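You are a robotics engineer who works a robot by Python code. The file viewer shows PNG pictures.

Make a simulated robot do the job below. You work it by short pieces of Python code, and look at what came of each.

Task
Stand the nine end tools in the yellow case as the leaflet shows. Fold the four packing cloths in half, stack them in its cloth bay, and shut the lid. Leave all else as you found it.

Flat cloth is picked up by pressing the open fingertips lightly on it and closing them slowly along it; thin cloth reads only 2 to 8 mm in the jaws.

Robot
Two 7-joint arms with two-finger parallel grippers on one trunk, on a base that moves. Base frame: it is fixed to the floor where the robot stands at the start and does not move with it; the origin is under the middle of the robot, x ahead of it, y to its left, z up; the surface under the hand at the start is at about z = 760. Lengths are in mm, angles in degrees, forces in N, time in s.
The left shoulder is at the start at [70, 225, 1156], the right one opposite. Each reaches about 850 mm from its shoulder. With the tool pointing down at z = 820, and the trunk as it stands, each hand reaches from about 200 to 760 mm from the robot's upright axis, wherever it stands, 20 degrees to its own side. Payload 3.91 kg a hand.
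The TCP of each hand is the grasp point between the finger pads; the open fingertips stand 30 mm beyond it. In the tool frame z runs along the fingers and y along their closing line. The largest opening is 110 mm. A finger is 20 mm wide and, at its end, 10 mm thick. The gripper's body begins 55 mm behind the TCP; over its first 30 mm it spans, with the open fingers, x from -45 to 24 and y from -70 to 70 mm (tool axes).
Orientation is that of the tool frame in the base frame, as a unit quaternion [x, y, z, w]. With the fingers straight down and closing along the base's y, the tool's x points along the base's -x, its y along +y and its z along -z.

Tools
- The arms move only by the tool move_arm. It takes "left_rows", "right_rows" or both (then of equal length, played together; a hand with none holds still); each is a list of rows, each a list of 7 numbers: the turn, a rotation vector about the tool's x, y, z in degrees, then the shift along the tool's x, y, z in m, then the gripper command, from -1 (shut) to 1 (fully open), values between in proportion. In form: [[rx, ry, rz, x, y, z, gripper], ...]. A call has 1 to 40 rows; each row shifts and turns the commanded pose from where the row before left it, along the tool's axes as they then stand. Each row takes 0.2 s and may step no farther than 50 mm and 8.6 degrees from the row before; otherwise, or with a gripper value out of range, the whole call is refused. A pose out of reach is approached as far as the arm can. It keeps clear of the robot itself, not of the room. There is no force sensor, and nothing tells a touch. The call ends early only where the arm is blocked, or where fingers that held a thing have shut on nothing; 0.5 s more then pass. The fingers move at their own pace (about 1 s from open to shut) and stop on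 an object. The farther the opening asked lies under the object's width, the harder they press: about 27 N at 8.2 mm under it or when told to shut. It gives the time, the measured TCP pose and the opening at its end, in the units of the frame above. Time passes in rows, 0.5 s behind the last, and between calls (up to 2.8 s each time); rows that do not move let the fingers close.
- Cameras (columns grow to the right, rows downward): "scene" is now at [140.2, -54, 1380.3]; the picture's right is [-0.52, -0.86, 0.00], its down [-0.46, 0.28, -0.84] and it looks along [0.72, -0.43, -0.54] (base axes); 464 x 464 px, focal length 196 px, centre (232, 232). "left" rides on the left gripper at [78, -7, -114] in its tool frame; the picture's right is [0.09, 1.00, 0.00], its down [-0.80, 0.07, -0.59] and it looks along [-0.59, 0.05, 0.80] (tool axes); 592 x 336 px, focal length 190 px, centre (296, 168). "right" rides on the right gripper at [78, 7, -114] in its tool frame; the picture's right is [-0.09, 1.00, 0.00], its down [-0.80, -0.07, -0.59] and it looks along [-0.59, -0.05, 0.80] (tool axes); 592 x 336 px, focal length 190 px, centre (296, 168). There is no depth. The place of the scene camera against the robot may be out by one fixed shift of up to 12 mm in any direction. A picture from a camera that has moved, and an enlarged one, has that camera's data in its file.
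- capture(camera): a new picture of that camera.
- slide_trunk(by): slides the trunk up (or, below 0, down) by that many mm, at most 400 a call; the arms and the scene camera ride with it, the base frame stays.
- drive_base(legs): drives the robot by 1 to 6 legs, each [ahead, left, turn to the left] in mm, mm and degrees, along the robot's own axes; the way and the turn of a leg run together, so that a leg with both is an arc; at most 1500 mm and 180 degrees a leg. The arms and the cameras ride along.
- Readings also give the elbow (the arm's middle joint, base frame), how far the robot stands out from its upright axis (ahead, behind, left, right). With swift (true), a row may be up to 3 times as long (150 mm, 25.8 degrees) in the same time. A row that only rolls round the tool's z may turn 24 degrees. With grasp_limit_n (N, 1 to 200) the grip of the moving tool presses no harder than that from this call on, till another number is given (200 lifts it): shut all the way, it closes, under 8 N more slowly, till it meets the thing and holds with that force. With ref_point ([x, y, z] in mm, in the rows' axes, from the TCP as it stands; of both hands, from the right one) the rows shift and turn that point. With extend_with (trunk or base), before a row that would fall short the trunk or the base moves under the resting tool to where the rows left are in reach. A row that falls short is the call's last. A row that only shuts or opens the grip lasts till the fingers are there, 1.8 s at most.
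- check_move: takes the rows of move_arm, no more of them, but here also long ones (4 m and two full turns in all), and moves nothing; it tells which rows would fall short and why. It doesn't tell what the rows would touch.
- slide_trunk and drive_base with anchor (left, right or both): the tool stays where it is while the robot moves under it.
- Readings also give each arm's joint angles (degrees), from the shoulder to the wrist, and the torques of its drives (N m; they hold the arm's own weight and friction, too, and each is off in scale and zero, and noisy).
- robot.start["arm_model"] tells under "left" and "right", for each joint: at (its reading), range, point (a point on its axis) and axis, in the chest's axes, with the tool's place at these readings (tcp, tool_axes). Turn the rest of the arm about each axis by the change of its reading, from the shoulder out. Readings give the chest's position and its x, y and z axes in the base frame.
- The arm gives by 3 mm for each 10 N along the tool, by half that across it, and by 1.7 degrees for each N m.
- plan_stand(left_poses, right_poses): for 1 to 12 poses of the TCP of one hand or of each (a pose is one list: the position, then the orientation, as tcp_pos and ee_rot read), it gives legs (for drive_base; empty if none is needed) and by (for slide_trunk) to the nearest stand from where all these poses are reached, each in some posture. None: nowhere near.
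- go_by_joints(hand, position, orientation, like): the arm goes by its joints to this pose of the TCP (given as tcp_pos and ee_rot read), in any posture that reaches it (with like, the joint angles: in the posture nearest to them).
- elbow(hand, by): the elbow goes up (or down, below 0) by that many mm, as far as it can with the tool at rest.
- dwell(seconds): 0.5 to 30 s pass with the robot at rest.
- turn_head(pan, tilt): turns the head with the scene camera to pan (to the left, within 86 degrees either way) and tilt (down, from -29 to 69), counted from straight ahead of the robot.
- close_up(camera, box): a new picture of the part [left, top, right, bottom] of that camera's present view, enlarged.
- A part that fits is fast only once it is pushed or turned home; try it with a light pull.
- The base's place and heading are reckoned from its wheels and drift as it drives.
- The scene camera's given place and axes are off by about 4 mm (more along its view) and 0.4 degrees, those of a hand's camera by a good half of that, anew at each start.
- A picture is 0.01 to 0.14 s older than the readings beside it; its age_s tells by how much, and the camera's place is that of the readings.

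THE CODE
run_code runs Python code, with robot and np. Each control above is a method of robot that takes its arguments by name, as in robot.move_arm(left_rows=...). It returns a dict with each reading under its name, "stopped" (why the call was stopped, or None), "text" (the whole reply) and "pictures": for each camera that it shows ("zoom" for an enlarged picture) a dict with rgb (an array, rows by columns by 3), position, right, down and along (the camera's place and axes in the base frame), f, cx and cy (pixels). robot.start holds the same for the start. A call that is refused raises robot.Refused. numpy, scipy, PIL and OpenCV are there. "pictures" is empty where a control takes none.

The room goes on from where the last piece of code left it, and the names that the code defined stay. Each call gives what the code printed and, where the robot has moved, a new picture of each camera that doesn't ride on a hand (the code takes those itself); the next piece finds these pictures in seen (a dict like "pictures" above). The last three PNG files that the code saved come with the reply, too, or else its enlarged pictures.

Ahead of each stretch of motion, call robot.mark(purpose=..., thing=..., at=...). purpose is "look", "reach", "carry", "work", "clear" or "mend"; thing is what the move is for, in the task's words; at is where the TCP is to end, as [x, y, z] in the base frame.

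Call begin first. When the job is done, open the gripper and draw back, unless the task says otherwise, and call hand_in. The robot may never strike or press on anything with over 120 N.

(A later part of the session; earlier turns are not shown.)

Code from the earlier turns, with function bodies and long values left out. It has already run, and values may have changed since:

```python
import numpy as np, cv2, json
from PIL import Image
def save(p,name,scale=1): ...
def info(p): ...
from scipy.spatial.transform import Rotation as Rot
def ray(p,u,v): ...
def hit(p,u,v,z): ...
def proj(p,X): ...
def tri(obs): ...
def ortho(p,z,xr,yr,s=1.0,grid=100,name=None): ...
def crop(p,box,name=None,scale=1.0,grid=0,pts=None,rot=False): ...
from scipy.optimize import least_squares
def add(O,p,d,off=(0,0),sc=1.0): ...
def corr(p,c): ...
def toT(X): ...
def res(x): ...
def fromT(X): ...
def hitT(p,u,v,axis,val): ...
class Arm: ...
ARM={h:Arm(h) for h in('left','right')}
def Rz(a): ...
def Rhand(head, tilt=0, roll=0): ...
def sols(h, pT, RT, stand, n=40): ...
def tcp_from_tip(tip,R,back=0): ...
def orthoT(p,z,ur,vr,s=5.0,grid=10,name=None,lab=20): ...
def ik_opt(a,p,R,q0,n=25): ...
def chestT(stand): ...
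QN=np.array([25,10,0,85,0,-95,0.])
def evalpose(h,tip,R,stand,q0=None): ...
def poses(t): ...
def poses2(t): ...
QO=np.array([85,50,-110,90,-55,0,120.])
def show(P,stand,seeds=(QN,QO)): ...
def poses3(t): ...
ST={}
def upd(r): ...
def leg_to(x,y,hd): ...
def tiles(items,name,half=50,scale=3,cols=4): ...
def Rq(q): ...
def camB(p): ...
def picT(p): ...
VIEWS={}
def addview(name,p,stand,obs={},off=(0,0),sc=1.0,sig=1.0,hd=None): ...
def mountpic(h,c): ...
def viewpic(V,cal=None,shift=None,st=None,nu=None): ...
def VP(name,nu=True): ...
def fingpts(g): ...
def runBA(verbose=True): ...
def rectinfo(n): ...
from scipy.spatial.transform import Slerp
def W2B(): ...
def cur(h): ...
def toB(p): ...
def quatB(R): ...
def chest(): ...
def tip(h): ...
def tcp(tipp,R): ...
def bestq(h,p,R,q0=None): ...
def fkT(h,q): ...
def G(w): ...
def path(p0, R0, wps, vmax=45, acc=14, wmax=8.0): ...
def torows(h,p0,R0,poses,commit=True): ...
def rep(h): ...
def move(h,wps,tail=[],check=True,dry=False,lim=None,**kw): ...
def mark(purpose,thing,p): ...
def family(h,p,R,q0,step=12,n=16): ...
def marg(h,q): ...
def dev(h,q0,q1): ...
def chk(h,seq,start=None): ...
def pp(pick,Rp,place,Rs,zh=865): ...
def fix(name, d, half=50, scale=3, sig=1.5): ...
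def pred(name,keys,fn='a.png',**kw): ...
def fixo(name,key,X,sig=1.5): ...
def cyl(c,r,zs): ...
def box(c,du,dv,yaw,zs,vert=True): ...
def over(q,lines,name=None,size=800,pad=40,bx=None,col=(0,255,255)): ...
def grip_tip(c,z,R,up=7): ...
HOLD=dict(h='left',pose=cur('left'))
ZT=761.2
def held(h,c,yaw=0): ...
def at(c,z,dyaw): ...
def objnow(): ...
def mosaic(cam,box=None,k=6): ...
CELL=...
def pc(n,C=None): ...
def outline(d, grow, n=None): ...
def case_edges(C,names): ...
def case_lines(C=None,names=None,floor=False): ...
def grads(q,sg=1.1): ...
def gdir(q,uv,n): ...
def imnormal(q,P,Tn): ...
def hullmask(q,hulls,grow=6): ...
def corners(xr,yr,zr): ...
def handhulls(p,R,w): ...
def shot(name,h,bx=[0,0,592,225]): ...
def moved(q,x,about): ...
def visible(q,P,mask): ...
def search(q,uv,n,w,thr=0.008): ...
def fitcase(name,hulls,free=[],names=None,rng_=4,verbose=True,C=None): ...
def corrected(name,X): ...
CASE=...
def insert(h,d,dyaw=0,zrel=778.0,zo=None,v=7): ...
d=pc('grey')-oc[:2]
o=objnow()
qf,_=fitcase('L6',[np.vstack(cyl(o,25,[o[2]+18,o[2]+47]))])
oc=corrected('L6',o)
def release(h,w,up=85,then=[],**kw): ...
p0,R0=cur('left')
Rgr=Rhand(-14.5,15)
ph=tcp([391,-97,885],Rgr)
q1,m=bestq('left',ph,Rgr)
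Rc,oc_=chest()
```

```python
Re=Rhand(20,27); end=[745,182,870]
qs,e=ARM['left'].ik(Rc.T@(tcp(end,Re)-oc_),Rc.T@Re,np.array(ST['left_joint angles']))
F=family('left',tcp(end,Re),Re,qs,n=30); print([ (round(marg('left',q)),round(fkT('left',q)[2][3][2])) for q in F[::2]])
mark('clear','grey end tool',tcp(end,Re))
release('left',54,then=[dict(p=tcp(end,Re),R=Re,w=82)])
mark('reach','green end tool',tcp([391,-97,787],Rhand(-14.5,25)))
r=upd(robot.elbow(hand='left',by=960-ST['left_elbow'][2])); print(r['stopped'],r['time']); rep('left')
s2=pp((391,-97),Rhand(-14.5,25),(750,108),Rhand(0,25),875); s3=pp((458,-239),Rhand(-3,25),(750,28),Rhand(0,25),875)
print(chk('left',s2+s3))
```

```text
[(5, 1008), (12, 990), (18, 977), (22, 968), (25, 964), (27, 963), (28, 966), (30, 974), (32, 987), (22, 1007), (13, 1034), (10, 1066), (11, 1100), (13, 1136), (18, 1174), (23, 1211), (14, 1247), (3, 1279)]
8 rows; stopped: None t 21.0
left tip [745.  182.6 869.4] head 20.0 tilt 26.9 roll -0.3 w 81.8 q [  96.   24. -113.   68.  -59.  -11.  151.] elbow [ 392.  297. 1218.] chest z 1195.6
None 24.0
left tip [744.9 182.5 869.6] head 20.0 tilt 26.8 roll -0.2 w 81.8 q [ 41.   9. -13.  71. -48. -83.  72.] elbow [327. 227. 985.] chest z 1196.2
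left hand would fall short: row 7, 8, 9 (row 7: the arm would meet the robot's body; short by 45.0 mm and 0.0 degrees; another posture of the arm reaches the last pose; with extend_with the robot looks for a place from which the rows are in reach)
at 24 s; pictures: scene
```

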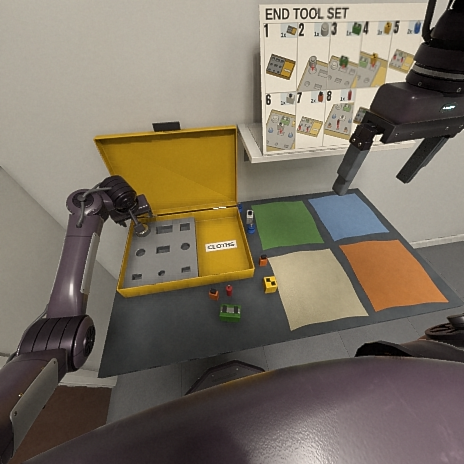

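```python
def body(o):
    c=o['c']; r=o.get('r',1.5); z0=o.get('z',ZT); h=o['h']
    ph=np.linspace(0,np.pi/2,4); prof=[(r*(np.sin(a)-1),r*(1-np.cos(a))) for a in ph]; prof+=[(g,h-z) for g,z in prof]
    P=[]
    for g,z in prof:
        if len(o['d'])==1:
            t=np.linspace(0,2*np.pi,64,endpoint=False); xy=np.stack([np.cos(t),np.sin(t)],1)*(o['d'][0]/2+g)
        else:
            xy=np.vstack([np.array([sx*(o['d'][0]/2-r),sy*(o['d'][1]/2-r)])+(r+g)*np.stack([sx*np.cos(ph),sy*np.sin(ph)],1) for sx in(1,-1) for sy in(1,-1)])@Rz(o.get('yaw',0))[:2,:2].T
        P.append(np.c_[xy+np.array(c[:2]),np.full(len(xy),z0+z)])
    return np.vstack(P)
def tophull(o):
    if 'top' not in o: return []
    d,hh=o['top']; return [body(dict(c=o['c'],d=d,h=hh,z=o.get('z',ZT)+o['h'],yaw=o.get('yaw',0),r=0.1))]
def sil(q,o):
    uv=proj(q,body(o)).astype(np.float32); Hh=cv2.convexHull(uv)[:,0]; return Hh
def fitobj(qs,o,free=('u','v','yaw'),ws=(16,8,4,3),show='a.png',size=700):
    # qs: list of (picture, hulls that hide)
    o=dict(o); o['d']=list(o['d']); o['c']=np.array(o['c'],float); free=[f for f in free if not(f=='yaw' and len(o['d'])==1)]
    def mk(x):
        m=dict(o); m['c']=o['c'].copy(); m['d']=list(o['d'])
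        for f,v in zip(free,x):
            if f=='u': m['c'][0]+=v
            elif f=='v': m['c'][1]+=v
            elif f=='d0': m['d'][0]+=v
            elif f=='d1': m['d'][1]+=v
            else: m[f]=m.get(f,ZT if f=='z' else 0)+v
        return m
    x=np.zeros(len(free))
    for w in ws:
        m=mk(x); E=[]
        for q,hl in qs:
            Hh=sil(q,m); A=Hh; B=np.roll(Hh,-1,0); Ln=np.linalg.norm(B-A,axis=1); S=np.r_[0,np.cumsum(Ln)]; ss=np.linspace(0,S[-1],160,endpoint=False); i=np.searchsorted(S,ss,'right')-1
            uv=A[i]+(B[i]-A[i])*((ss-S[i])/Ln[i])[:,None]; t=(B[i]-A[i])/Ln[i][:,None]; n=np.stack([t[:,1],-t[:,0]],1); n*=np.sign(((uv-Hh.mean(0))*n).sum(1))[:,None]
            mask=hullmask(q,hl+tophull(m),4); H,W=mask.shape; ok=(uv[:,0]>w+2)&(uv[:,0]<W-w-2)&(uv[:,1]>w+2)&(uv[:,1]<H-w-2); ok[ok]=~mask[uv[ok,1].astype(int),uv[ok,0].astype(int)]
            sc=q['f']/np.linalg.norm(np.r_[m['c'][:2],790]-q['position'])/7
            e,ok2=search(q,uv[ok],n[ok],max(2,w*min(1,sc)),0.012); E.append((q,e[ok2],n[ok][ok2]))
        def res(x):
            Bd=body(mk(x)); return np.concatenate([((n@proj(q,Bd).T).max(1)-(e*n).sum(1))/2 for q,e,n in E]+[x/3])
        s=least_squares(res,x,loss='cauchy',f_scale=max(0.5,w/6)); x=s.x
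    m=mk(x); print('fit',m['c'].round(2),{k:np.round(m[k],2) for k in('yaw','d','h','z') if k in m},'n',len(s.fun),'med px %.2f'%(2*np.median(abs(s.fun))))
    if show:
        ims=[]
        for q,e,n in E:
            Hh=sil(q,m); bx=[*(Hh.min(0)-50),*(Hh.max(0)+50)]; H,W=q['rgb'].shape[:2]; x0,y0,x1,y1=max(0,int(bx[0])),max(0,int(bx[1])),min(W,int(bx[2])),min(H,int(bx[3])); sc=size/max(y1-y0,x1-x0)
            im=q['rgb'][y0:y1,x0:x1].astype(np.float32); im=(255*np.clip(im/np.percentile(im,99),0,1)**0.7).astype(np.uint8); im=cv2.resize(im,None,fx=sc,fy=sc,interpolation=cv2.INTER_CUBIC)
            cv2.polylines(im,[np.round(((Hh-[x0,y0])*sc-.5)*16).astype(np.int32)],True,(0,255,255),1,cv2.LINE_AA,4)
            for a in (e-[x0,y0])*sc: cv2.circle(im,(int(a[0]),int(a[1])),1,(255,0,255),-1)
            ims.append(cv2.copyMakeBorder(im,0,size+1-im.shape[0],0,4,cv2.BORDER_CONSTANT))
        Image.fromarray(np.hstack(ims)).save(show)
    return m
def hh(name): V=VIEWS[name]; return handhulls(*V['pose'],V['w']) if 'pose' in V else []
for n in VIEWS: VIEWS[n]['p'].setdefault('cache',{})
OBJ={'green':dict(c=(391.3,-97.3),d=[35,59],h=45,yaw=-14.5,r=2.5,top=([20,55],15))}
OBJ['green']=fitobj([(VP('L3'),[]),(VP('R2'),[]),(VP('S2'),[])],OBJ['green'],free=('u','v','yaw','d0','d1','h'),show=None)
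g=OBJ['green']; Rgr=Rhand(g['yaw'],24)
tp=grip_tip(g['c'],788,Rgr,8); mark('reach','green end tool',tcp(tp,Rgr))
move('left',[dict(p=tcp([tp[0],tp[1],872],Rgr),R=Rgr,w=80,r=45),dict(p=tcp([tp[0],tp[1],826],Rgr),v=25)])
q=shot('L7','left',[50,0,542,225])
OBJ['green']=fitobj([(q,hh('L7'))],OBJ['green'],free=('u','v','yaw'))
crop(q,[0,0,3552,1350],'b.png',0.4)
```

```text
fit [390.9 -97.9] {'yaw': np.float64(-15.0), 'd': array([35.7, 59.9]), 'h': np.float64(45.02)} n 240 med px 0.46
15 rows; stopped: None t 27.3
left tip [393.6 -98.6 823.8] head -14.9 tilt 23.9 roll 0.3 w 81.8 q [  -1.    4.  -47.  121.  -58. -101.   83.] elbow [128. 172. 895.] chest z 1195.2
fit [390.7 -97.7] {'yaw': np.float64(-16.48), 'd': array([35.7, 59.9]), 'h': np.float64(45.02)} n 80 med px 0.47
at 27 s; pictures: scene, a.png, b.png
```

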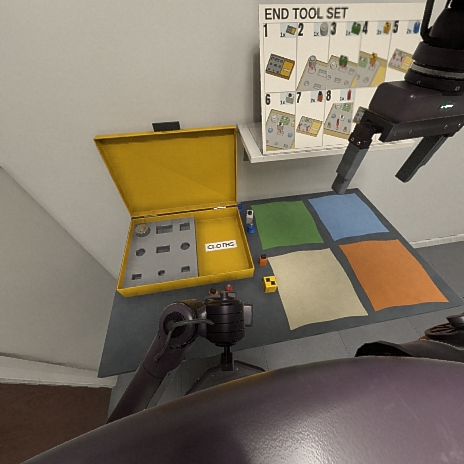

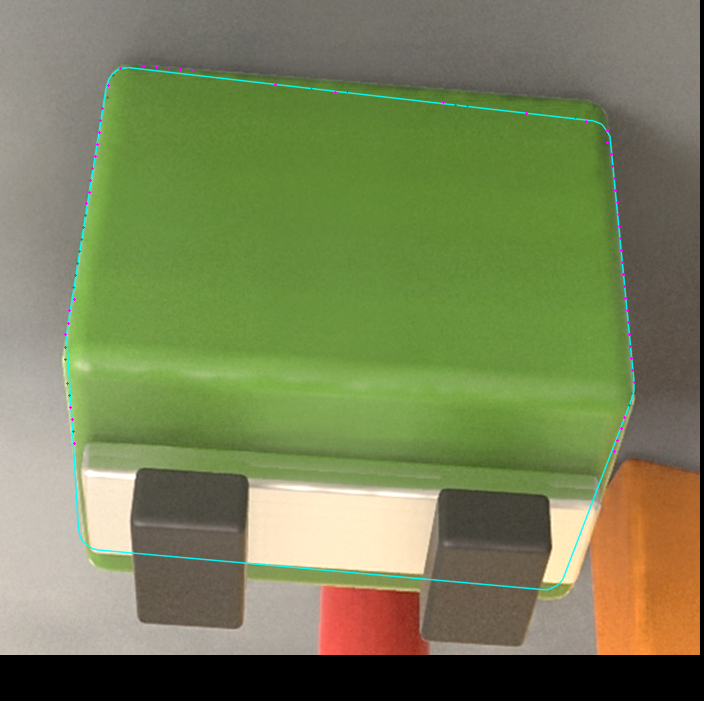

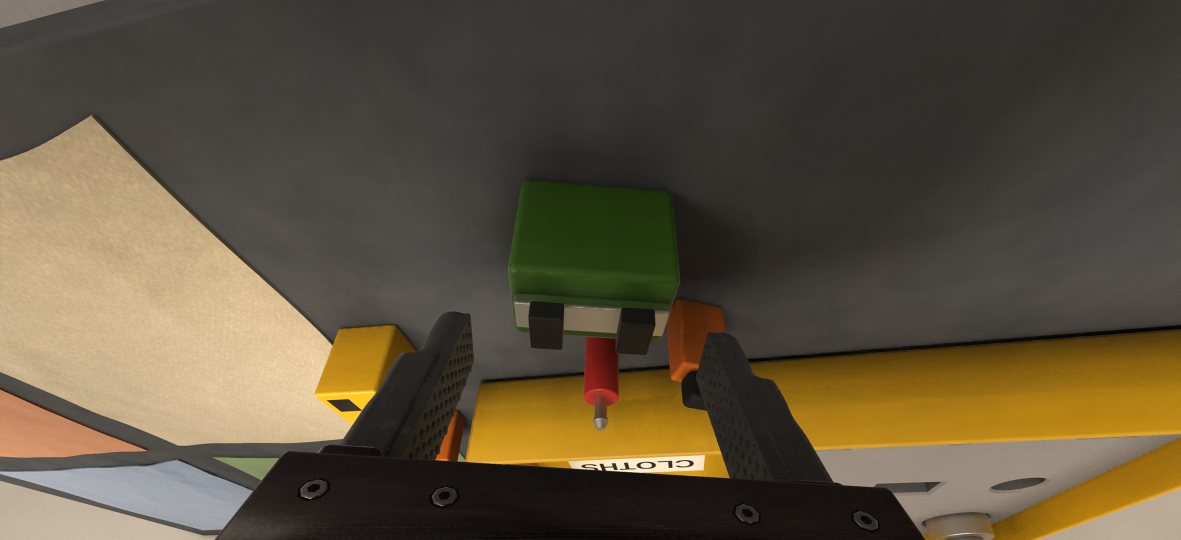

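```python
OBJ['green'].update(c=np.array([390.8,-97.8]),yaw=-15.0,h=46.3); g=OBJ['green']; Rgr=Rhand(-15,24)
tp=grip_tip(g['c'],788.5,Rgr,9)
move('left',[dict(p=tcp(tp,Rgr),R=Rgr,v=18,w=80)],tail=[80,0])
q=shot('L8','left',[197,56,395,224])
def drawobj(q,o,name,extra=[],**kw):
    Hh=sil(q,o); P=np.array([hit(q,u,v,780) for u,v in np.vstack([Hh,Hh[:1]])]); return over(q,[P]+extra,name,**kw)
drawobj(q,g,'a.png',size=800,pad=120)
```

```text
5 rows; stopped: None t 29.6
left tip [394.5 -99.3 789.6] head -15.2 tilt 24.3 roll -0.0 w 59.8 q [  6.  10. -53. 117. -58. -94.  92.] elbow [159. 209. 900.] chest z 1195.2
at 30 s; pictures: scene, a.png
```

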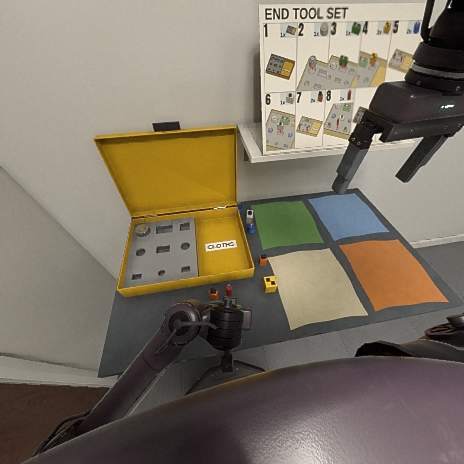

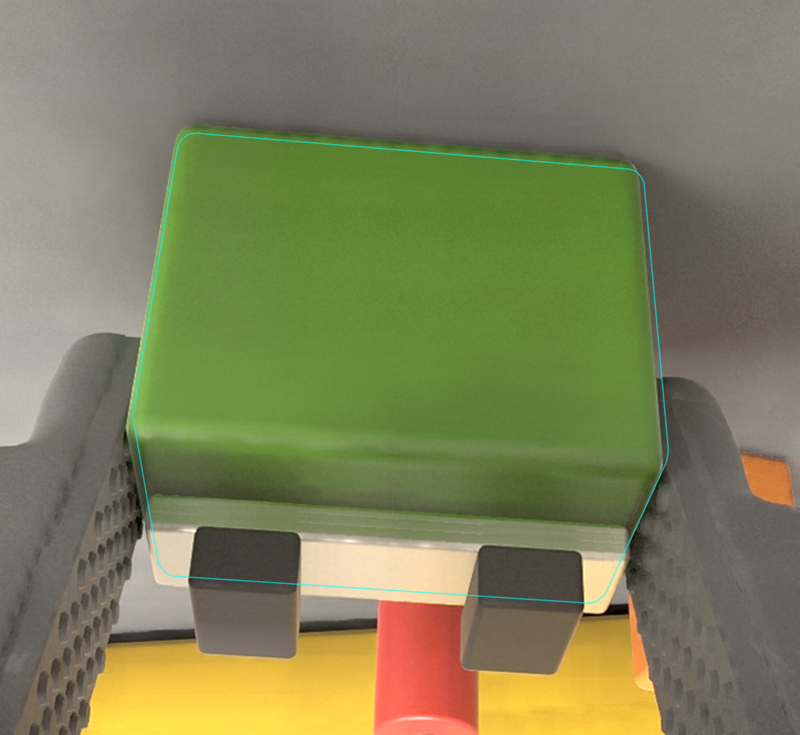

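```python
def held(h,o,dx=0):
    p,R=cur(h); ob=R.T@(np.array([o['c'][0],o['c'][1],ZT])-p); ob[1]=0
    ob=ob+R.T@(np.cross(R[:,1],[0,0,1])*dx); y=R[:,1]; hd=np.degrees(np.arctan2(-y[0],y[1]))
    HOLD.clear(); HOLD.update(h=h,R=R,ob=ob,hd=hd,p=p,o=dict(o),c0=(p+R@ob)[:2],ryaw=round((o.get('yaw',hd)-hd)/90)*90)
def carry(dest,head,off=(0,0),zc=850,thing='',via=[]):
    c=pc(dest)+np.array(off); dy=head-HOLD['hd']; mark('carry',thing,at(c,778,dy)['p'])
    return move(HOLD['h'],[dict(**at(HOLD['c0'],zc,0),r=30)]+via+[dict(**at(c,zc-2,dy),r=30),dict(**at(c,810,dy),v=20)])
PLACED={'grey':dict(d=[47],h=39.5,top=([29],6.5))}
def placedhulls():
    L=[]
    for n,o in PLACED.items():
        m=dict(o,c=pc(n),z=CASE['zf']-1,h=o['h']-19,yaw=0,d=[x+3 for x in o['d']]); L+=[body(m)]+tophull(m)
    return L
def aim(name,dest,free=[],fo=('u','v'),bx=[50,0,542,225]):
    h=HOLD['h']; q=shot(name,h,bx); o=objnow(); p,R=cur(h); y=R[:,1]; hd=np.degrees(np.arctan2(-y[0],y[1]))
    m=dict(HOLD['o'],c=o[:2],z=o[2],yaw=hd+HOLD['ryaw']); big=dict(m,d=[x+3 for x in m['d']],z=m['z']-1)
    qf,C=fitcase(name,[body(big)]+tophull(big)+placedhulls(),free=free)
    if free: CASE.update(C); print({k:np.round(v,2).tolist() for k,v in CASE['dims'].items()},round(CASE['pu'],2),round(CASE['pv'],2))
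    oc=corrected(name,o); m.update(c=oc[:2],z=oc[2],yaw=m['yaw']+VIEWS[name]['fit'][0][5]); print('by the grip',oc,'yaw %.2f'%m['yaw'])
    m2=fitobj([(qf,[corrected(name,x) for x in hh(name)])],m,free=fo,ws=(8,5,3),show='a.png',size=600) if fo else m
    over(qf,case_lines(CASE,[n for n in CELL if n not in PLACED and np.linalg.norm(pc(n)-pc(dest))<135]),'b.png',size=1300,bx=[300,0,2650,1100])
    print('pocket',pc(dest),'offset by grip',pc(dest)-oc[:2],'by outline',pc(dest)-m2['c'][:2]); return m,m2
held('left',OBJ['green'],dx=-0.3)
carry('green',0,(1,0.3),thing='green end tool')
m,m2=aim('L9','green',free=[('yellow',0),('yellow',1),('white',0),('white',1),'pv','pu'],fo=('u','v','yaw'))
```

```text
16 rows; stopped: None t 34.0
left tip [753.9 108.2 837.3] head 0.1 tilt 24.4 roll -0.1 w 59.8 q [ 38.  -0. -12.  68. -27. -80.  34.] elbow [320. 181. 971.] chest z 1195.7
L9 n 162 150 med px 0.0645789900922919 camera really at [-1.59 -0.43  0.81  0.01 -0.03 -0.04] {('yellow', 0): 0.14, ('yellow', 1): -0.56, ('white', 0): 0.29, ('white', 1): 0.0, 'pv': 0.06, 'pu': -0.03}
{'grey': [50.23], 'green': [38.12, 62.07], 'yellow': [38.44, 38.14], 'blueL': [32.27], 'white': [28.29, 47.0], 'blueR': [32.27], 'orL': [18, 28], 'red': [20], 'orR': [18, 28]} 96.9 79.7
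by the grip [748.1 107.7 809.7] yaw 0.06
fit [749.2 108.1] {'yaw': np.float64(2.12), 'd': array([35.7, 59.9]), 'h': np.float64(46.3), 'z': np.float64(809.73)} n 38 med px 0.11
pocket [748.1 107.9] offset by grip [-0.   0.2] by outline [-1.1 -0.2]
at 34 s; pictures: scene, a.png, b.png
```

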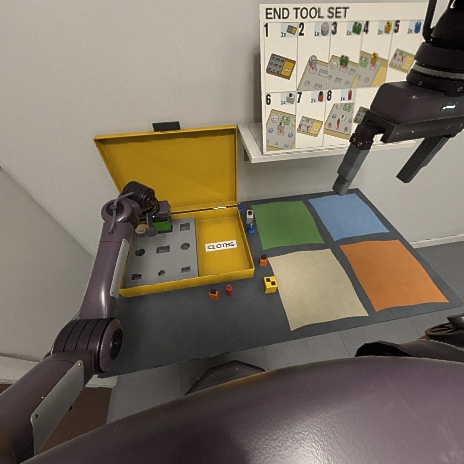

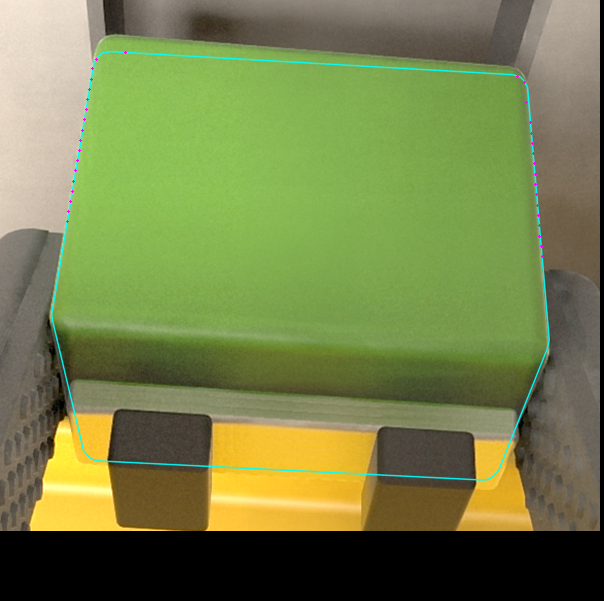

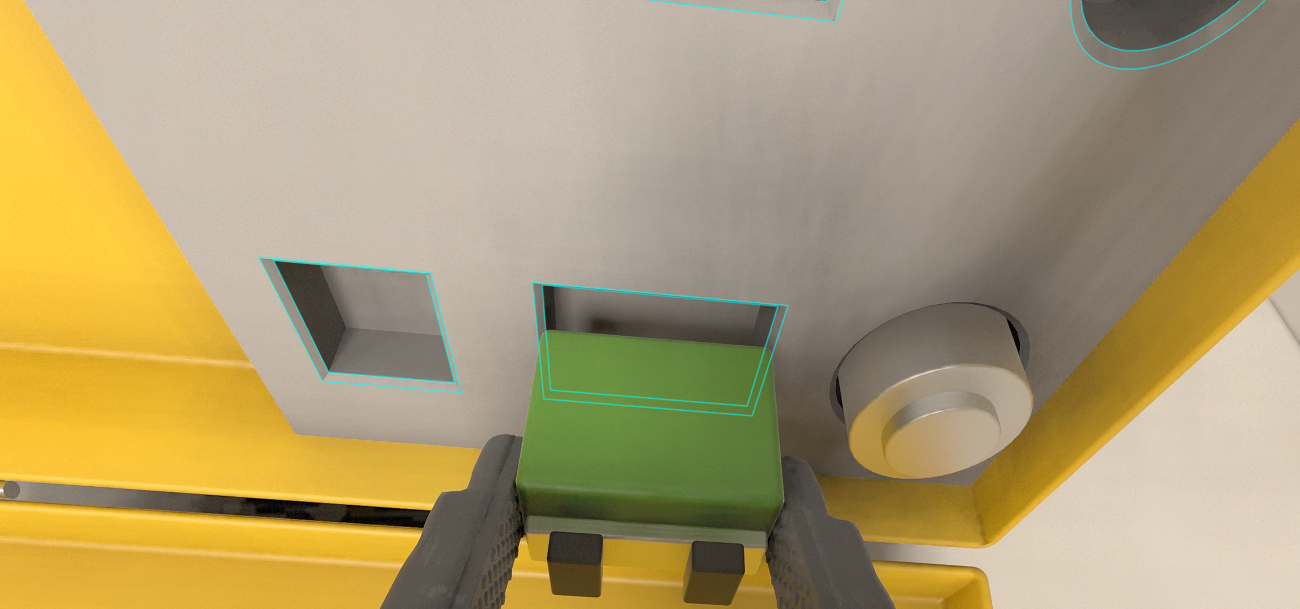

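```python
def seated(name,dest):
    h=HOLD['h']; q=shot(name,h,[100,0,492,225]); o=objnow(); p,R=cur(h); y=R[:,1]; hd=np.degrees(np.arctan2(-y[0],y[1]))
    m=dict(HOLD['o'],c=o[:2],z=o[2],yaw=hd+HOLD['ryaw']); big=dict(m,d=[x+3 for x in m['d']],z=m['z']+18,h=m['h']-18)
    qf,_=fitcase(name,[body(big)]+tophull(big)+placedhulls(),rng_=3); oc=corrected(name,o); m.update(c=oc[:2],z=oc[2]); print(oc,pc(dest),ST[h+'_joint torques'])
    drawobj(qf,dict(m,z=CASE['zf'],h=m['h']-(CASE['zf']-oc[2])),'a.png',case_lines(CASE,[dest]),size=700,pad=130)
insert('left',(0.3,0.1),zo=m['z'],zrel=778.3)
seated('L10','green')
```

```text
5 rows; stopped: None t 35.4
left tip [753.5 108.1 806.2] head 0.1 tilt 24.4 roll -0.1 w 59.8 q [ 37.   1. -15.  66. -25. -75.  34.] elbow [315. 187. 967.] chest z 1195.7
L10 n 244 224 med px 0.34677191048459616 camera really at [-1.74 -0.47  1.44 -0.13  0.02 -0.16] {}
[747.6 107.4 779.3] [748.1 107.9] [20.21, -1.18, 1.93, 10.53, 0.47, 0.25, 0.03]
at 35 s; pictures: scene, a.png
```

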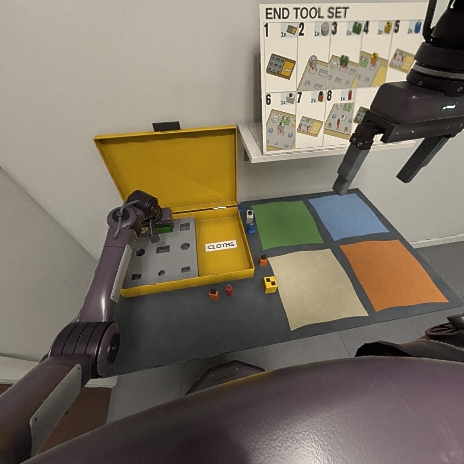

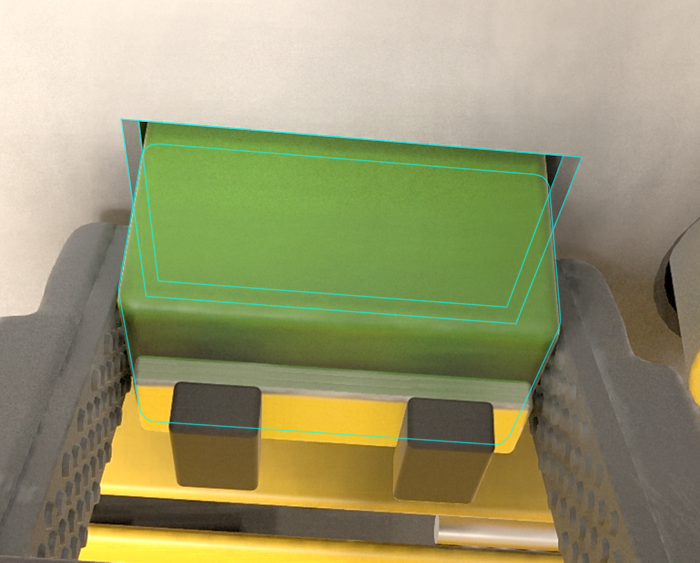

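```python
Rw=Rhand(-20,25); wait=[470,215,900]
mark('clear','green end tool',tcp(wait,Rw))
p0,R0=cur('left')
release('left',68,then=[dict(p=p0+[-10,0,66],r=40),dict(p=tcp(wait,Rw),R=Rw,w=45)])
PLACED['green']=dict(d=[35.7,60],h=46.3,top=([20,55],15))
OBJ['yellow']=dict(c=(457.7,-239.1),d=[35.5,35.5],h=45,yaw=-2.5,r=1.5)
OBJ['yellow']=fitobj([(VP('L3'),[]),(VP('R2'),[]),(VP('S2'),[]),(VP('R0'),[])],OBJ['yellow'],free=('u','v','yaw','d0','d1','h'),show='a.png',size=350)
Ry=Rhand(-2.5,22); q0=np.array(ST['right_joint angles'])
for z in(850,900):
    ph=tcp([461,-239,z],Ry); q1,m_=bestq('right',ph,Ry)
    for q in family('right',ph,Ry,q1,n=25)[::2]: print(z,q.round(),round(marg('right',q)),fkT('right',q)[2][3].round(),dev('right',q0,q))
print(chk('right',pp((461,-239),Ry,(752,28),Rhand(0,22),875)))
```

```text
14 rows; stopped: None t 41.8
left tip [470.6 215.4 900.7] head -19.9 tilt 25.0 roll -0.5 w 44.6 q [ 70.  82. -75. 134. -65. -16. 112.] elbow [ 154.  466. 1180.] chest z 1196.6
fit [ 457.7 -239.1] {'yaw': np.float64(-1.26), 'd': array([35.9, 35.5]), 'h': np.float64(44.75)} n 636 med px 0.43
850 [   9.   49.  -55.  137.   84. -103.  -11.] 0 [ 224. -488.  991.] (232, 878)
850 [  -1.   44.  -43.  138.   72. -100.   -8.] 6 [ 189. -475.  971.] (224, 878)
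850 [-11.  37. -32. 139.  56. -98.  -3.] 5 [ 147. -451.  952.] (211, 878)
850 [-18.  29. -22. 140.  39. -96.   4.] 4 [ 109. -421.  938.] (196, 878)
850 [-22.  20. -14. 141.  20. -95.  11.] 3 [  80. -385.  928.] (178, 878)
850 [-24.  11.  -7. 141.   1. -94.  19.] 3 [  61. -344.  921.] (161, 878)
850 [-25.   2.  -0. 141. -19. -95.  27.] 3 [  55. -298.  916.] (146, 878)
850 [-23.  -8.   7. 140. -38. -96.  35.] 4 [  60. -250.  915.] (134, 878)
850 [-19. -18.  14. 139. -57. -98.  42.] 5 [  77. -199.  919.] (129, 878)
900 [  -2.   42.  -33.  144.   55. -109.    3.] 0 [ 185. -472.  968.] (210, 928)
900 [   6.   49.  -43.  143.   66. -110.    0.] 1 [ 215. -490.  991.] (217, 928)
900 [  19.   54.  -57.  143.   79. -113.   -2.] 1 [ 251. -505. 1023.] (224, 928)
right hand would fall short: row 1, 2, 3, 4, 5, 6 (row 1: joint 4, 5 at its end (1 is at the shoulder); short by 134.0 mm and 10.0 degrees; another posture of the arm reaches the last pose; with extend_with the robot looks for a place from which the rows are in reach)
at 42 s; pictures: scene, a.png
```

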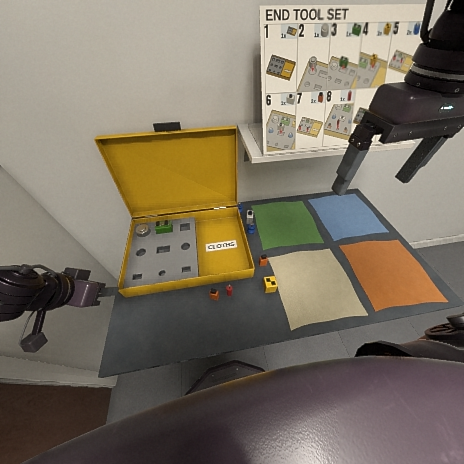

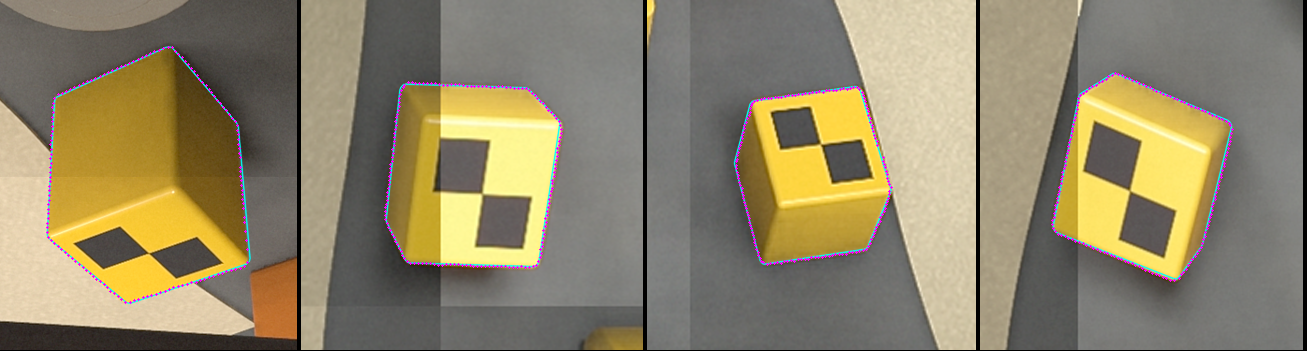

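```python
Ry=Rhand(-1.3,16)
for z in(845,):
    ph=tcp([460,-239,z],Ry)
    for seed in(QN,QO):
        q1,m_=bestq('right',ph,Ry,seed)
        for q in family('right',ph,Ry,q1,n=25)[::2]: print(z,q.round(),round(marg('right',q)),fkT('right',q)[2][3].round(),dev('right',q0,q))
        print()
print(chk('right',pp((460,-239),Ry,(752,28),Rhand(0,16),875)))
print(chk('right',[((520,-280,1050),Rhand(0,5))]+pp((460,-239),Ry,(752,28),Rhand(0,16),875)))
ps_=tcp([752,28,803],Rhand(0,16)); print(bestq('right',ps_,Rhand(0,16)),bestq('right',ps_,Rhand(0,16),QO))
```

```text
845 [  12.   47.  -53.  134.   84. -112.  -15.] 0 [ 234. -482.  989.] (247, 874)
845 [   4.   43.  -44.  134.   76. -110.  -13.] 5 [ 209. -471.  972.] (243, 874)
845 [  -6.   36.  -32.  136.   60. -106.   -8.] 8 [ 168. -445.  947.] (232, 874)
845 [ -13.   27.  -22.  137.   43. -104.   -3.] 7 [ 130. -412.  929.] (218, 874)
845 [ -17.   18.  -14.  137.   24. -102.    4.] 7 [ 101. -371.  917.] (202, 874)
845 [ -20.    8.   -7.  138.    5. -102.   12.] 6 [  82. -326.  911.] (186, 874)
845 [ -20.   -2.    0.  138.  -14. -102.   19.] 6 [  75. -277.  909.] (172, 874)
845 [ -19.  -12.    7.  137.  -34. -103.   26.] 7 [  80. -227.  912.] (161, 874)
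845 [ -15.  -22.   15.  136.  -52. -105.   33.] 1 [  97. -176.  922.] (156, 874)

845 [ 69.  62. -83. 134. -84. -31. 165.] 0 [ 331. -520. 1143.] (146, 874)
845 [ 82.  62. -98. 134. -78. -28. 167.] 5 [ 339. -518. 1174.] (142, 874)
845 [  97.   59. -115.  135.  -71.  -26.  168.] 4 [ 349. -511. 1211.] (135, 874)
845 [ 111.   54. -131.  135.  -62.  -23.  171.] 1 [ 360. -496. 1254.] (125, 874)

right hand would fall short: row 4, 5, 6 (row 4: joint 1, 7 at its end (1 is at the shoulder); short by 396.0 mm and 1.0 degrees; another posture of the arm reaches the last pose; with extend_with the robot looks for a place from which the rows are in reach)
right hand would fall short: row 5, 6, 7 (row 5: joint 1, 7 at its end (1 is at the shoulder); short by 396.0 mm and 1.0 degrees; another posture of the arm reaches the last pose; with extend_with the robot looks for a place from which the rows are in reach)
(array([ 56.8, -13.7, -27.7,  31.8, -25.4, -72.9,  58.9]), np.float64(9.25230838599377)) (array([  85.1,  -22. , -146. ,   21.7,  -48.4,   31.1,  161. ]), np.float64(-5.145933693815772))
at 42 s; pictures: scene
```

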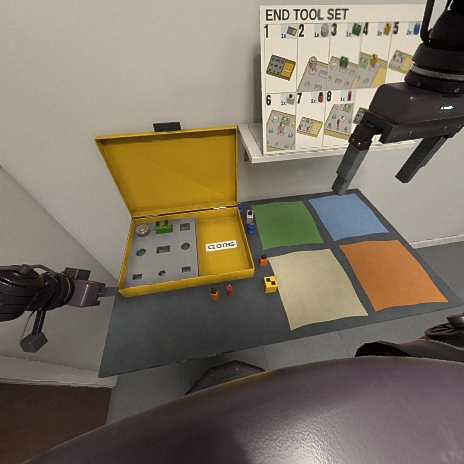

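```python
Rv=Rhand(-1.3,20)
for tp_ in([490,-270,895],[500,-300,900]):
    ph=tcp(tp_,Rv); q1,m_=bestq('right',ph,Rv)
    for q in family('right',ph,Rv,q1,n=25)[::2]: print(q.round(),round(marg('right',q)),fkT('right',q)[2][3].round(),dev('right',q0,q))
    print()
ph=tcp([490,-270,895],Rv); Rc,oc_=chest(); q1,e=ARM['right'].ik(Rc.T@(ph-oc_),Rc.T@Rv,np.array([-16,5,-3,138,-5,-106,8.])); print(q1,e)
for s in np.linspace(0,1,11):
    p,R,P=fkT('right',q0+s*(q1-q0)); print(round(s,1),p,'z',R[:,2].round(2),'el',P[3],'w',P[5])
```

```text
[   4.   44.  -32.  136.   73. -115.  -18.] 0 [ 212. -477.  977.] (240, 923)
[  -3.   35.  -22.  138.   57. -112.  -14.] 3 [ 178. -443.  946.] (230, 923)
[  -9.   24.  -13.  139.   39. -109.   -9.] 5 [ 148. -398.  922.] (218, 923)
[ -12.   13.   -5.  139.   21. -108.   -3.] 5 [ 127. -348.  906.] (204, 923)
[ -12.    2.    2.  139.    2. -107.    4.] 5 [ 117. -293.  900.] (191, 923)
[ -11.   -9.    9.  139.  -17. -108.   10.] 5 [ 119. -238.  902.] (180, 923)
[  -8.  -20.   17.  139.  -36. -109.   16.] 3 [ 133. -184.  913.] (173, 923)

[  -2.   37.  -18.  135.   66. -115.  -25.] 0 [ 184. -452.  953.] (244, 928)
[  -6.   29.  -11.  136.   54. -113.  -21.] 2 [ 165. -421.  933.] (237, 928)
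[  -9.   18.   -4.  137.   35. -110.  -16.] 5 [ 144. -370.  911.] (225, 928)
[ -10.    6.    4.  138.   16. -109.   -9.] 6 [ 133. -317.  900.] (213, 928)
[  -9.   -4.   11.  138.   -3. -109.   -3.] 6 [ 133. -262.  898.] (202, 928)
[  -6.  -15.   18.  138.  -21. -109.    4.] 6 [ 145. -209.  905.] (194, 928)
[  -1.  -23.   25.  137.  -37. -110.    9.] 0 [ 162. -169.  917.] (191, 928)

[ -12.2    0.1    3.   139.4   -1.3 -107.3    4.8] 0.00013337801063359255
0.0 [ 417.8 -330.5 1225.9] z [-0.  0. -1.] el [ 138.6 -445.4 1446.3] w [ 418.  -330.7 1415.9]
0.1 [ 471.3 -341.7 1181.7] z [ 0.2  0.1 -1. ] el [ 163.4 -501.5 1398.7] w [ 440.6 -358.7 1368.5]
0.2 [ 523.5 -330.  1143.5] z [ 0.3  0.2 -0.9] el [ 184.3 -543.4 1337. ] w [ 457.2 -372.9 1316.3]
0.3 [ 569.  -307.  1119.1] z [ 0.5  0.3 -0.8] el [ 199.2 -568.5 1265.4] w [ 467.  -374.3 1264.5]
0.4 [ 604.8 -287.4 1108.5] z [ 0.7  0.4 -0.6] el [ 206.4 -575.2 1188.8] w [ 470.1 -365.3 1217.5]
0.5 [ 628.7 -282.1 1103.4] z [ 0.8  0.3 -0.4] el [ 205.3 -563.2 1112.5] w [ 467.4 -349.  1178.1]
0.6 [ 638.1 -293.1 1091.3] z [ 0.9  0.2 -0.3] el [ 196.2 -533.1 1041.8] w [ 460.3 -329.1 1147.9]
0.7 [ 629.  -311.9 1062.1] z [ 0.9 -0.  -0.3] el [ 180.4 -486.9  981.7] w [ 450.5 -308.8 1126.9]
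0.8 [ 598.5 -322.8 1015.4] z [ 0.8 -0.2 -0.5] el [ 160.  -427.5  936.1] w [ 439.1 -291.  1113.6]
0.9 [ 546.9 -310.9  962.5] z [ 0.6 -0.2 -0.8] el [ 137.7 -358.5  908.3] w [ 427.1 -277.3 1106.1]
1.0 [ 479.7 -269.8  923.2] z [ 0.3 -0.  -0.9] el [ 116.5 -284.3  899.7] w [ 414.7 -268.4 1101.7]
at 42 s; pictures: none, as the robot has not moved
```

```python
def turnseq(pos0,pos1,h0,h1,t0,t1,n=3): return [(np.array(pos0)+(np.array(pos1)-np.array(pos0))*k/n,Rhand(h0+(h1-h0)*k/n,t0+(t1-t0)*k/n)) for k in range(1,n)]
for t in(15,22):
    for sg in(1,-1):
        s=turnseq(wait,(460,-239,875),-20,sg*180,25,-t)+pp((460,-239),Rhand(180,-t),(752,28),Rhand(180,-t),875)
        print('L',t,sg,chk('left',s)[:230])
        s=turnseq((422,-334,1193),(460,-239,875),5,sg*180,0,-t)+pp((460,-239),Rhand(180,-t),(752,28),Rhand(180,-t),875)
        print('R',t,sg,chk('right',s)[:230])
for t in(0,10,20):
    print('L90',t,chk('left',pp((460,-239),Rhand(-91,t),(750,28),Rhand(-90,t),875))[:230])
    print('L0',t,chk('left',pp((460,-239),Rhand(-1,t),(750,28),Rhand(0,t),875))[:230])
    print('R90',t,chk('right',pp((460,-239),Rhand(89,t),(750,28),Rhand(90,t),875))[:230])
```

```text
L 15 1 left hand would fall short: row 1, 2, 3, 4, 5, 6, 7, 8 (row 1: joint 5, 7 at its end (1 is at the shoulder); short by 87.0 mm and 37.0 degrees; another posture of the arm reaches the last pose; with extend_with the robot looks for
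R 15 1 right hand would fall short: row 6, 7, 8 (row 6: joint 1, 2 at its end (1 is at the shoulder); short by 276.0 mm and 0.0 degrees; another posture of the arm reaches the last pose; with extend_with the robot looks for a place from 
L 15 -1 left hand would fall short: row 3, 4, 5 (row 3: the arm would meet the robot's body; short by 43.0 mm and 16.0 degrees; another posture of the arm reaches the last pose; with extend_with the robot looks for a place from which the 
R 15 -1 right hand would fall short: row 1, 2, 3, 4, 5, 6, 7, 8 (row 1: joint 5, 7 at its end (1 is at the shoulder); short by 50.0 mm and 27.0 degrees; another posture of the arm reaches the last pose; with extend_with the robot looks fo
L 22 1 left hand would fall short: row 1, 2, 3, 4, 5, 6, 7, 8 (row 1: joint 5, 7 at its end (1 is at the shoulder); short by 85.0 mm and 36.0 degrees; another posture of the arm reaches the last pose; with extend_with the robot looks for
R 22 1 right hand would fall short: row 6, 7, 8 (row 6: joint 1, 2 at its end (1 is at the shoulder); short by 274.0 mm and 0.0 degrees; another posture of the arm reaches the last pose; with extend_with the robot looks for a place from 
L 22 -1 left hand would fall short: row 3, 4, 5, 6 (row 3: the arm would meet the robot's body; short by 63.0 mm and 23.0 degrees; another posture of the arm reaches the last pose; with extend_with the robot looks for a place from which t
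R 22 -1 right hand would fall short: row 1, 2, 3, 4, 5, 6, 7, 8 (row 1: joint 5, 7 at its end (1 is at the shoulder); short by 48.0 mm and 26.0 degrees; another posture of the arm reaches the last pose; with extend_with the robot looks fo
L90 0 left hand would fall short: row 1, 2, 3, 4, 5, 6 (row 1: the arm would meet the robot's body; short by 23.0 mm and 4.0 degrees; another posture of the arm reaches the last pose; with extend_with the robot looks for a place from wh
L0 0 left hand would fall short: row 1, 2, 3, 4, 5, 6 (row 1: joint 5, 7 at its end (1 is at the shoulder); short by 161.0 mm and 11.0 degrees; another posture of the arm reaches the last pose; with extend_with the robot looks for a pl
R90 0 right hand would fall short: row 4, 5, 6 (row 4: joint 1, 2 at its end (1 is at the shoulder); short by 295.0 mm and 1.0 degrees; no clear posture reaches the last pose from here; it does with the base 100.0 mm ahead and 0.0 to th
L90 10 left hand would fall short: row 4, 5, 6 (row 4: joint 3 at its end (1 is at the shoulder); short by 23.0 mm and 0.0 degrees; another posture of the arm reaches the last pose; with extend_with the robot looks for a place from which
L0 10 left hand would fall short: row 1, 2, 3, 4 (row 1: joint 5, 7 at its end (1 is at the shoulder); short by 208.0 mm and 12.0 degrees; another posture of the arm reaches the last pose; with extend_with the robot looks for a place fr
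R90 10 right hand would fall short: row 4, 5, 6 (row 4: joint 1, 2 at its end (1 is at the shoulder); short by 248.0 mm and 0.0 degrees; another posture of the arm reaches the last pose; with extend_with the robot looks for a place from 
L90 20 left hand would fall short: row 5 (row 5: joint 3 at its end (1 is at the shoulder); short by 37.0 mm and 0.0 degrees; another posture of the arm reaches the last pose; with extend_with the robot looks for a place from which the r
L0 20 left hand would fall short: row 1, 2, 3, 4 (row 1: joint 5, 7 at its end (1 is at the shoulder); short by 231.0 mm and 10.0 degrees; another posture of the arm reaches the last pose; with extend_with the robot looks for a place fr
R90 20 right hand would fall short: row 4, 5, 6 (row 4: joint 1, 2 at its end (1 is at the shoulder); short by 211.0 mm and 0.0 degrees; another posture of the arm reaches the last pose; with extend_with the robot looks for a place from
at 42 s; pictures: scene
```

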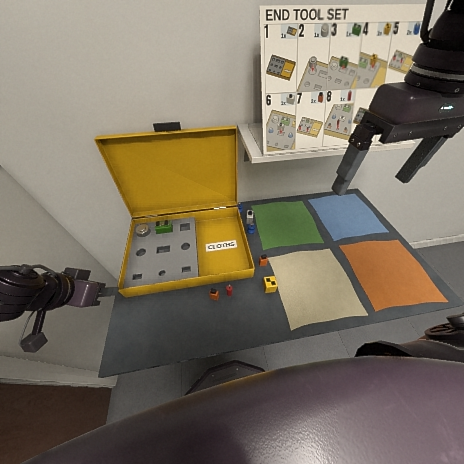

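```python
def boxd(P,lo,hi):
    d=np.maximum(np.array(lo)-P,P-np.array(hi)); return np.linalg.norm(np.maximum(d,0),axis=-1)+np.minimum(d.max(-1),0)
LIDA=100.3
def lidlocal(P,a=None):
    a=np.radians(LIDA if a is None else a); d=P-np.array([804,0,823.5]); e1=np.array([-np.cos(a),0,np.sin(a)]); e2=np.array([np.sin(a),0,np.cos(a)])
    return np.stack([d@e1,d[...,1],d@e2],-1)
def envd(P):
    L=lidlocal(P)
    lid=np.min([boxd(L,(4,-198,19),(303,232,24)),boxd(L,(4,-198,0),(303,-193,24)),boxd(L,(4,227,0),(303,232,24)),boxd(L,(4,-198,0),(9,232,24)),boxd(L,(298,-198,0),(303,232,24))],0)
    case=np.min([boxd(P,(503,-198,760),(508,232,823)),boxd(P,(795,-198,760),(801,232,823)),boxd(P,(503,-197,760),(801,-192,823)),boxd(P,(503,227,760),(801,232,823)),boxd(P,(503,-12,760),(801,232,798))],0)
    return {'shelf':np.minimum(boxd(P,(677,-705,1083),(900,-203,1108)),boxd(P,(680,-670,1108),(900,-238,1450))),'lid':lid,'case':case,'table':boxd(P,(297,-845,730),(900,268,761)),'wall':np.minimum(897-P[...,0],588-P[...,1])}
def handpts(w):
    L=[];r=[]
    def g(xr,yr,zr,n=(3,3,3)):
        P=corners(np.linspace(*xr,n[0]),np.linspace(*yr,n[1]),np.linspace(*zr,n[2])); L.append(P); r.append(np.zeros(len(P)))
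    for s in(1,-1): g((-10,10),(s*w/2,s*(w/2+10)),(3,30),(3,2,5)); g((-11,11),(s*w/2,s*(w/2+16)),(-55,3),(3,2,9))
    g((-45,24),(-66,66),(-100,-55),(5,11,4))
    L.append(np.array([[0,0,-125],[0,0,-160],[92,0,-128]])); r.append(np.array([45,45,33.]))
    return np.vstack(L),np.concatenate(r)
def clear_pose(p,R,w,J=None):
    P,r=handpts(w); P=P@R.T+p
    if J is not None:
        A=np.vstack([np.linspace(J[2],J[3],5),np.linspace(J[3],J[4],7),J[4:6]]); P=np.vstack([P,A]); r=np.r_[r,[58]*4,72,72,[52]*6,62,62]
    return {k:round(float((v-r).min())) for k,v in envd(P).items()}
def clear_q(h,q,w=60):
    p,R,J=fkT(h,q); return clear_pose(p,R,w,J)
def clear_lin(h,qa,qb,w=110):
    C=[clear_q(h,qa+s*(qb-qa),w) for s in np.linspace(0,1,17)]; return {k:min(c[k] for c in C) for k in C[0]}
def follow(h,q,p,R,n=12):
    Rc,o=chest(); pa,Ra,_=fkT(h,q); sl=Slerp([0,1],Rot.from_matrix([Ra,R]))
    for s in np.linspace(0,1,n+1)[1:]: q,e=ARM[h].ik(Rc.T@(pa+s*(p-pa)-o),Rc.T@sl(s).as_matrix(),q,margin=1)
    return q,e
print(clear_lin('right',q0,q1))
out=[]
for A_ in([422,-334,1193],[420,-320,1080],[420,-300,1000],[430,-280,950]):
    qa,e=follow('right',q0,tcp(A_,Rhand(5,0)),Rhand(5,0))
    for B_,t in(([462,-239,850],16),([462,-239,880],16),([462,-239,880],22)):
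        R=Rhand(-1.3,t); ph=tcp(B_,R); qb,m_=bestq('right',ph,R)
        for q in family('right',ph,R,qb,n=25)[::3]:
            if marg('right',q)>=2: print(A_,round(e),B_,t,q.round(),round(marg('right',q)),dev('right',qa,q),clear_lin('right',qa,q))
```

```text
{'shelf': -10, 'lid': 193, 'case': 72, 'table': 131, 'wall': 207}
[422, -334, 1193] 0 [462, -239, 850] 16 [  -1.   39.  -37.  135.   66. -109.  -10.] 6 (234, 879) {'shelf': -33, 'lid': 172, 'case': 42, 'table': 86, 'wall': 184}
[422, -334, 1193] 0 [462, -239, 850] 16 [ -12.   26.  -21.  137.   40. -105.   -2.] 7 (214, 879) {'shelf': -16, 'lid': 179, 'case': 42, 'table': 86, 'wall': 195}
[422, -334, 1193] 0 [462, -239, 850] 16 [ -18.   12.  -10.  138.   12. -103.    9.] 6 (191, 879) {'shelf': 4, 'lid': 193, 'case': 36, 'table': 86, 'wall': 210}
[422, -334, 1193] 0 [462, -239, 850] 16 [ -19.   -3.    1.  138.  -16. -103.   20.] 6 (169, 879) {'shelf': 35, 'lid': 209, 'case': 33, 'table': 86, 'wall': 228}
[422, -334, 1193] 0 [462, -239, 850] 16 [ -16.  -19.   12.  137.  -45. -105.   30.] 4 (157, 879) {'shelf': 53, 'lid': 221, 'case': 33, 'table': 86, 'wall': 243}
[422, -334, 1193] 0 [462, -239, 880] 16 [  -7.   31.  -24.  139.   44. -112.   -1.] 3 (217, 909) {'shelf': -22, 'lid': 180, 'case': 67, 'table': 116, 'wall': 195}
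[422, -334, 1193] 0 [462, -239, 880] 16 [ -14.   15.  -11.  140.   17. -109.    7.] 4 (196, 909) {'shelf': -10, 'lid': 192, 'case': 65, 'table': 116, 'wall': 208}
[422, -334, 1193] 0 [462, -239, 880] 16 [ -16.   -2.   -1.  140.  -11. -109.   16.] 4 (176, 909) {'shelf': 17, 'lid': 205, 'case': 61, 'table': 116, 'wall': 223}
[422, -334, 1193] 0 [462, -239, 880] 16 [ -13.  -19.   10.  140.  -39. -111.   25.] 4 (163, 909) {'shelf': 38, 'lid': 217, 'case': 60, 'table': 116, 'wall': 237}
[422, -334, 1193] 0 [462, -239, 880] 22 [  -1.   44.  -38.  142.   64. -105.   -4.] 2 (214, 908) {'shelf': -17, 'lid': 187, 'case': 68, 'table': 115, 'wall': 200}
[420, -320, 1080] 0 [462, -239, 850] 16 [  -1.   39.  -37.  135.   66. -109.  -10.] 6 (220, 879) {'shelf': 0, 'lid': 189, 'case': 42, 'table': 86, 'wall': 217}
[420, -320, 1080] 0 [462, -239, 850] 16 [ -12.   26.  -21.  137.   40. -105.   -2.] 7 (202, 879) {'shelf': 7, 'lid': 196, 'case': 42, 'table': 86, 'wall': 227}
[420, -320, 1080] 0 [462, -239, 850] 16 [ -18.   12.  -10.  138.   12. -103.    9.] 6 (181, 879) {'shelf': 25, 'lid': 205, 'case': 40, 'table': 86, 'wall': 239}
[420, -320, 1080] 0 [462, -239, 850] 16 [ -19.   -3.    1.  138.  -16. -103.   20.] 6 (161, 879) {'shelf': 56, 'lid': 217, 'case': 37, 'table': 86, 'wall': 253}
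[420, -320, 1080] 0 [462, -239, 850] 16 [ -16.  -19.   12.  137.  -45. -105.   30.] 4 (149, 879) {'shelf': 73, 'lid': 229, 'case': 37, 'table': 86, 'wall': 264}
[420, -320, 1080] 0 [462, -239, 880] 16 [  -7.   31.  -24.  139.   44. -112.   -1.] 3 (206, 909) {'shelf': 11, 'lid': 200, 'case': 67, 'table': 116, 'wall': 228}
[420, -320, 1080] 0 [462, -239, 880] 16 [ -14.   15.  -11.  140.   17. -109.    7.] 4 (186, 909) {'shelf': 19, 'lid': 209, 'case': 67, 'table': 116, 'wall': 239}
[420, -320, 1080] 0 [462, -239, 880] 16 [ -16.   -2.   -1.  140.  -11. -109.   16.] 4 (167, 909) {'shelf': 37, 'lid': 218, 'case': 65, 'table': 116, 'wall': 251}
[420, -320, 1080] 0 [462, -239, 880] 16 [ -13.  -19.   10.  140.  -39. -111.   25.] 4 (155, 909) {'shelf': 53, 'lid': 227, 'case': 64, 'table': 116, 'wall': 260}
[420, -320, 1080] 0 [462, -239, 880] 22 [  -1.   44.  -38.  142.   64. -105.   -4.] 2 (206, 908) {'shelf': 17, 'lid': 205, 'case': 68, 'table': 115, 'wall': 234}
[420, -300, 1000] 0 [462, -239, 850] 16 [  -1.   39.  -37.  135.   66. -109.  -10.] 6 (211, 879) {'shelf': 14, 'lid': 199, 'case': 42, 'table': 86, 'wall': 234}
[420, -300, 1000] 0 [462, -239, 850] 16 [ -12.   26.  -21.  137.   40. -105.   -2.] 7 (190, 879) {'shelf': 30, 'lid': 208, 'case': 41, 'table': 86, 'wall': 246}
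[420, -300, 1000] 0 [462, -239, 850] 16 [ -18.   12.  -10.  138.   12. -103.    9.] 6 (168, 879) {'shelf': 65, 'lid': 219, 'case': 37, 'table': 86, 'wall': 261}
[420, -300, 1000] 0 [462, -239, 850] 16 [ -19.   -3.    1.  138.  -16. -103.   20.] 6 (149, 879) {'shelf': 94, 'lid': 230, 'case': 35, 'table': 86, 'wall': 276}
[420, -300, 1000] 0 [462, -239, 850] 16 [ -16.  -19.   12.  137.  -45. -105.   30.] 4 (139, 879) {'shelf': 109, 'lid': 237, 'case': 35, 'table': 86, 'wall': 285}
[420, -300, 1000] 0 [462, -239, 880] 16 [  -7.   31.  -24.  139.   44. -112.   -1.] 3 (197, 909) {'shelf': 27, 'lid': 210, 'case': 67, 'table': 116, 'wall': 247}
[420, -300, 1000] 0 [462, -239, 880] 16 [ -14.   15.  -11.  140.   17. -109.    7.] 4 (175, 909) {'shelf': 46, 'lid': 220, 'case': 65, 'table': 116, 'wall': 259}
[420, -300, 1000] 0 [462, -239, 880] 16 [ -16.   -2.   -1.  140.  -11. -109.   16.] 4 (156, 909) {'shelf': 73, 'lid': 229, 'case': 62, 'table': 116, 'wall': 272}
[420, -300, 1000] 0 [462, -239, 880] 16 [ -13.  -19.   10.  140.  -39. -111.   25.] 4 (145, 909) {'shelf': 89, 'lid': 235, 'case': 62, 'table': 116, 'wall': 281}
[420, -300, 1000] 0 [462, -239, 880] 22 [  -1.   44.  -38.  142.   64. -105.   -4.] 2 (197, 908) {'shelf': 31, 'lid': 215, 'case': 68, 'table': 115, 'wall': 251}
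[430, -280, 950] 0 [462, -239, 850] 16 [  -1.   39.  -37.  135.   66. -109.  -10.] 6 (201, 879) {'shelf': 26, 'lid': 202, 'case': 42, 'table': 86, 'wall': 242}
[430, -280, 950] 0 [462, -239, 850] 16 [ -12.   26.  -21.  137.   40. -105.   -2.] 7 (176, 879) {'shelf': 62, 'lid': 210, 'case': 37, 'table': 86, 'wall': 255}
[430, -280, 950] 0 [462, -239, 850] 16 [ -18.   12.  -10.  138.   12. -103.    9.] 6 (152, 879) {'shelf': 101, 'lid': 222, 'case': 33, 'table': 86, 'wall': 272}
[430, -280, 950] 0 [462, -239, 850] 16 [ -19.   -3.    1.  138.  -16. -103.   20.] 6 (135, 879) {'shelf': 120, 'lid': 234, 'case': 32, 'table': 86, 'wall': 288}
[430, -280, 950] 0 [462, -239, 850] 16 [ -16.  -19.   12.  137.  -45. -105.   30.] 4 (130, 879) {'shelf': 126, 'lid': 242, 'case': 32, 'table': 86, 'wall': 300}
[430, -280, 950] 0 [462, -239, 880] 16 [  -7.   31.  -24.  139.   44. -112.   -1.] 3 (185, 909) {'shelf': 43, 'lid': 212, 'case': 64, 'table': 116, 'wall': 254}
[430, -280, 950] 0 [462, -239, 880] 16 [ -14.   15.  -11.  140.   17. -109.    7.] 4 (161, 909) {'shelf': 78, 'lid': 221, 'case': 60, 'table': 116, 'wall': 269}
[430, -280, 950] 0 [462, -239, 880] 16 [ -16.   -2.   -1.  140.  -11. -109.   16.] 4 (143, 909) {'shelf': 108, 'lid': 231, 'case': 58, 'table': 116, 'wall': 283}
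[430, -280, 950] 0 [462, -239, 880] 16 [ -13.  -19.   10.  140.  -39. -111.   25.] 4 (135, 909) {'shelf': 122, 'lid': 239, 'case': 57, 'table': 116, 'wall': 294}
[430, -280, 950] 0 [462, -239, 880] 22 [  -1.   44.  -38.  142.   64. -105.   -4.] 2 (185, 908) {'shelf': 41, 'lid': 218, 'case': 68, 'table': 115, 'wall': 257}
at 42 s; pictures: none, as the robot has not moved
```

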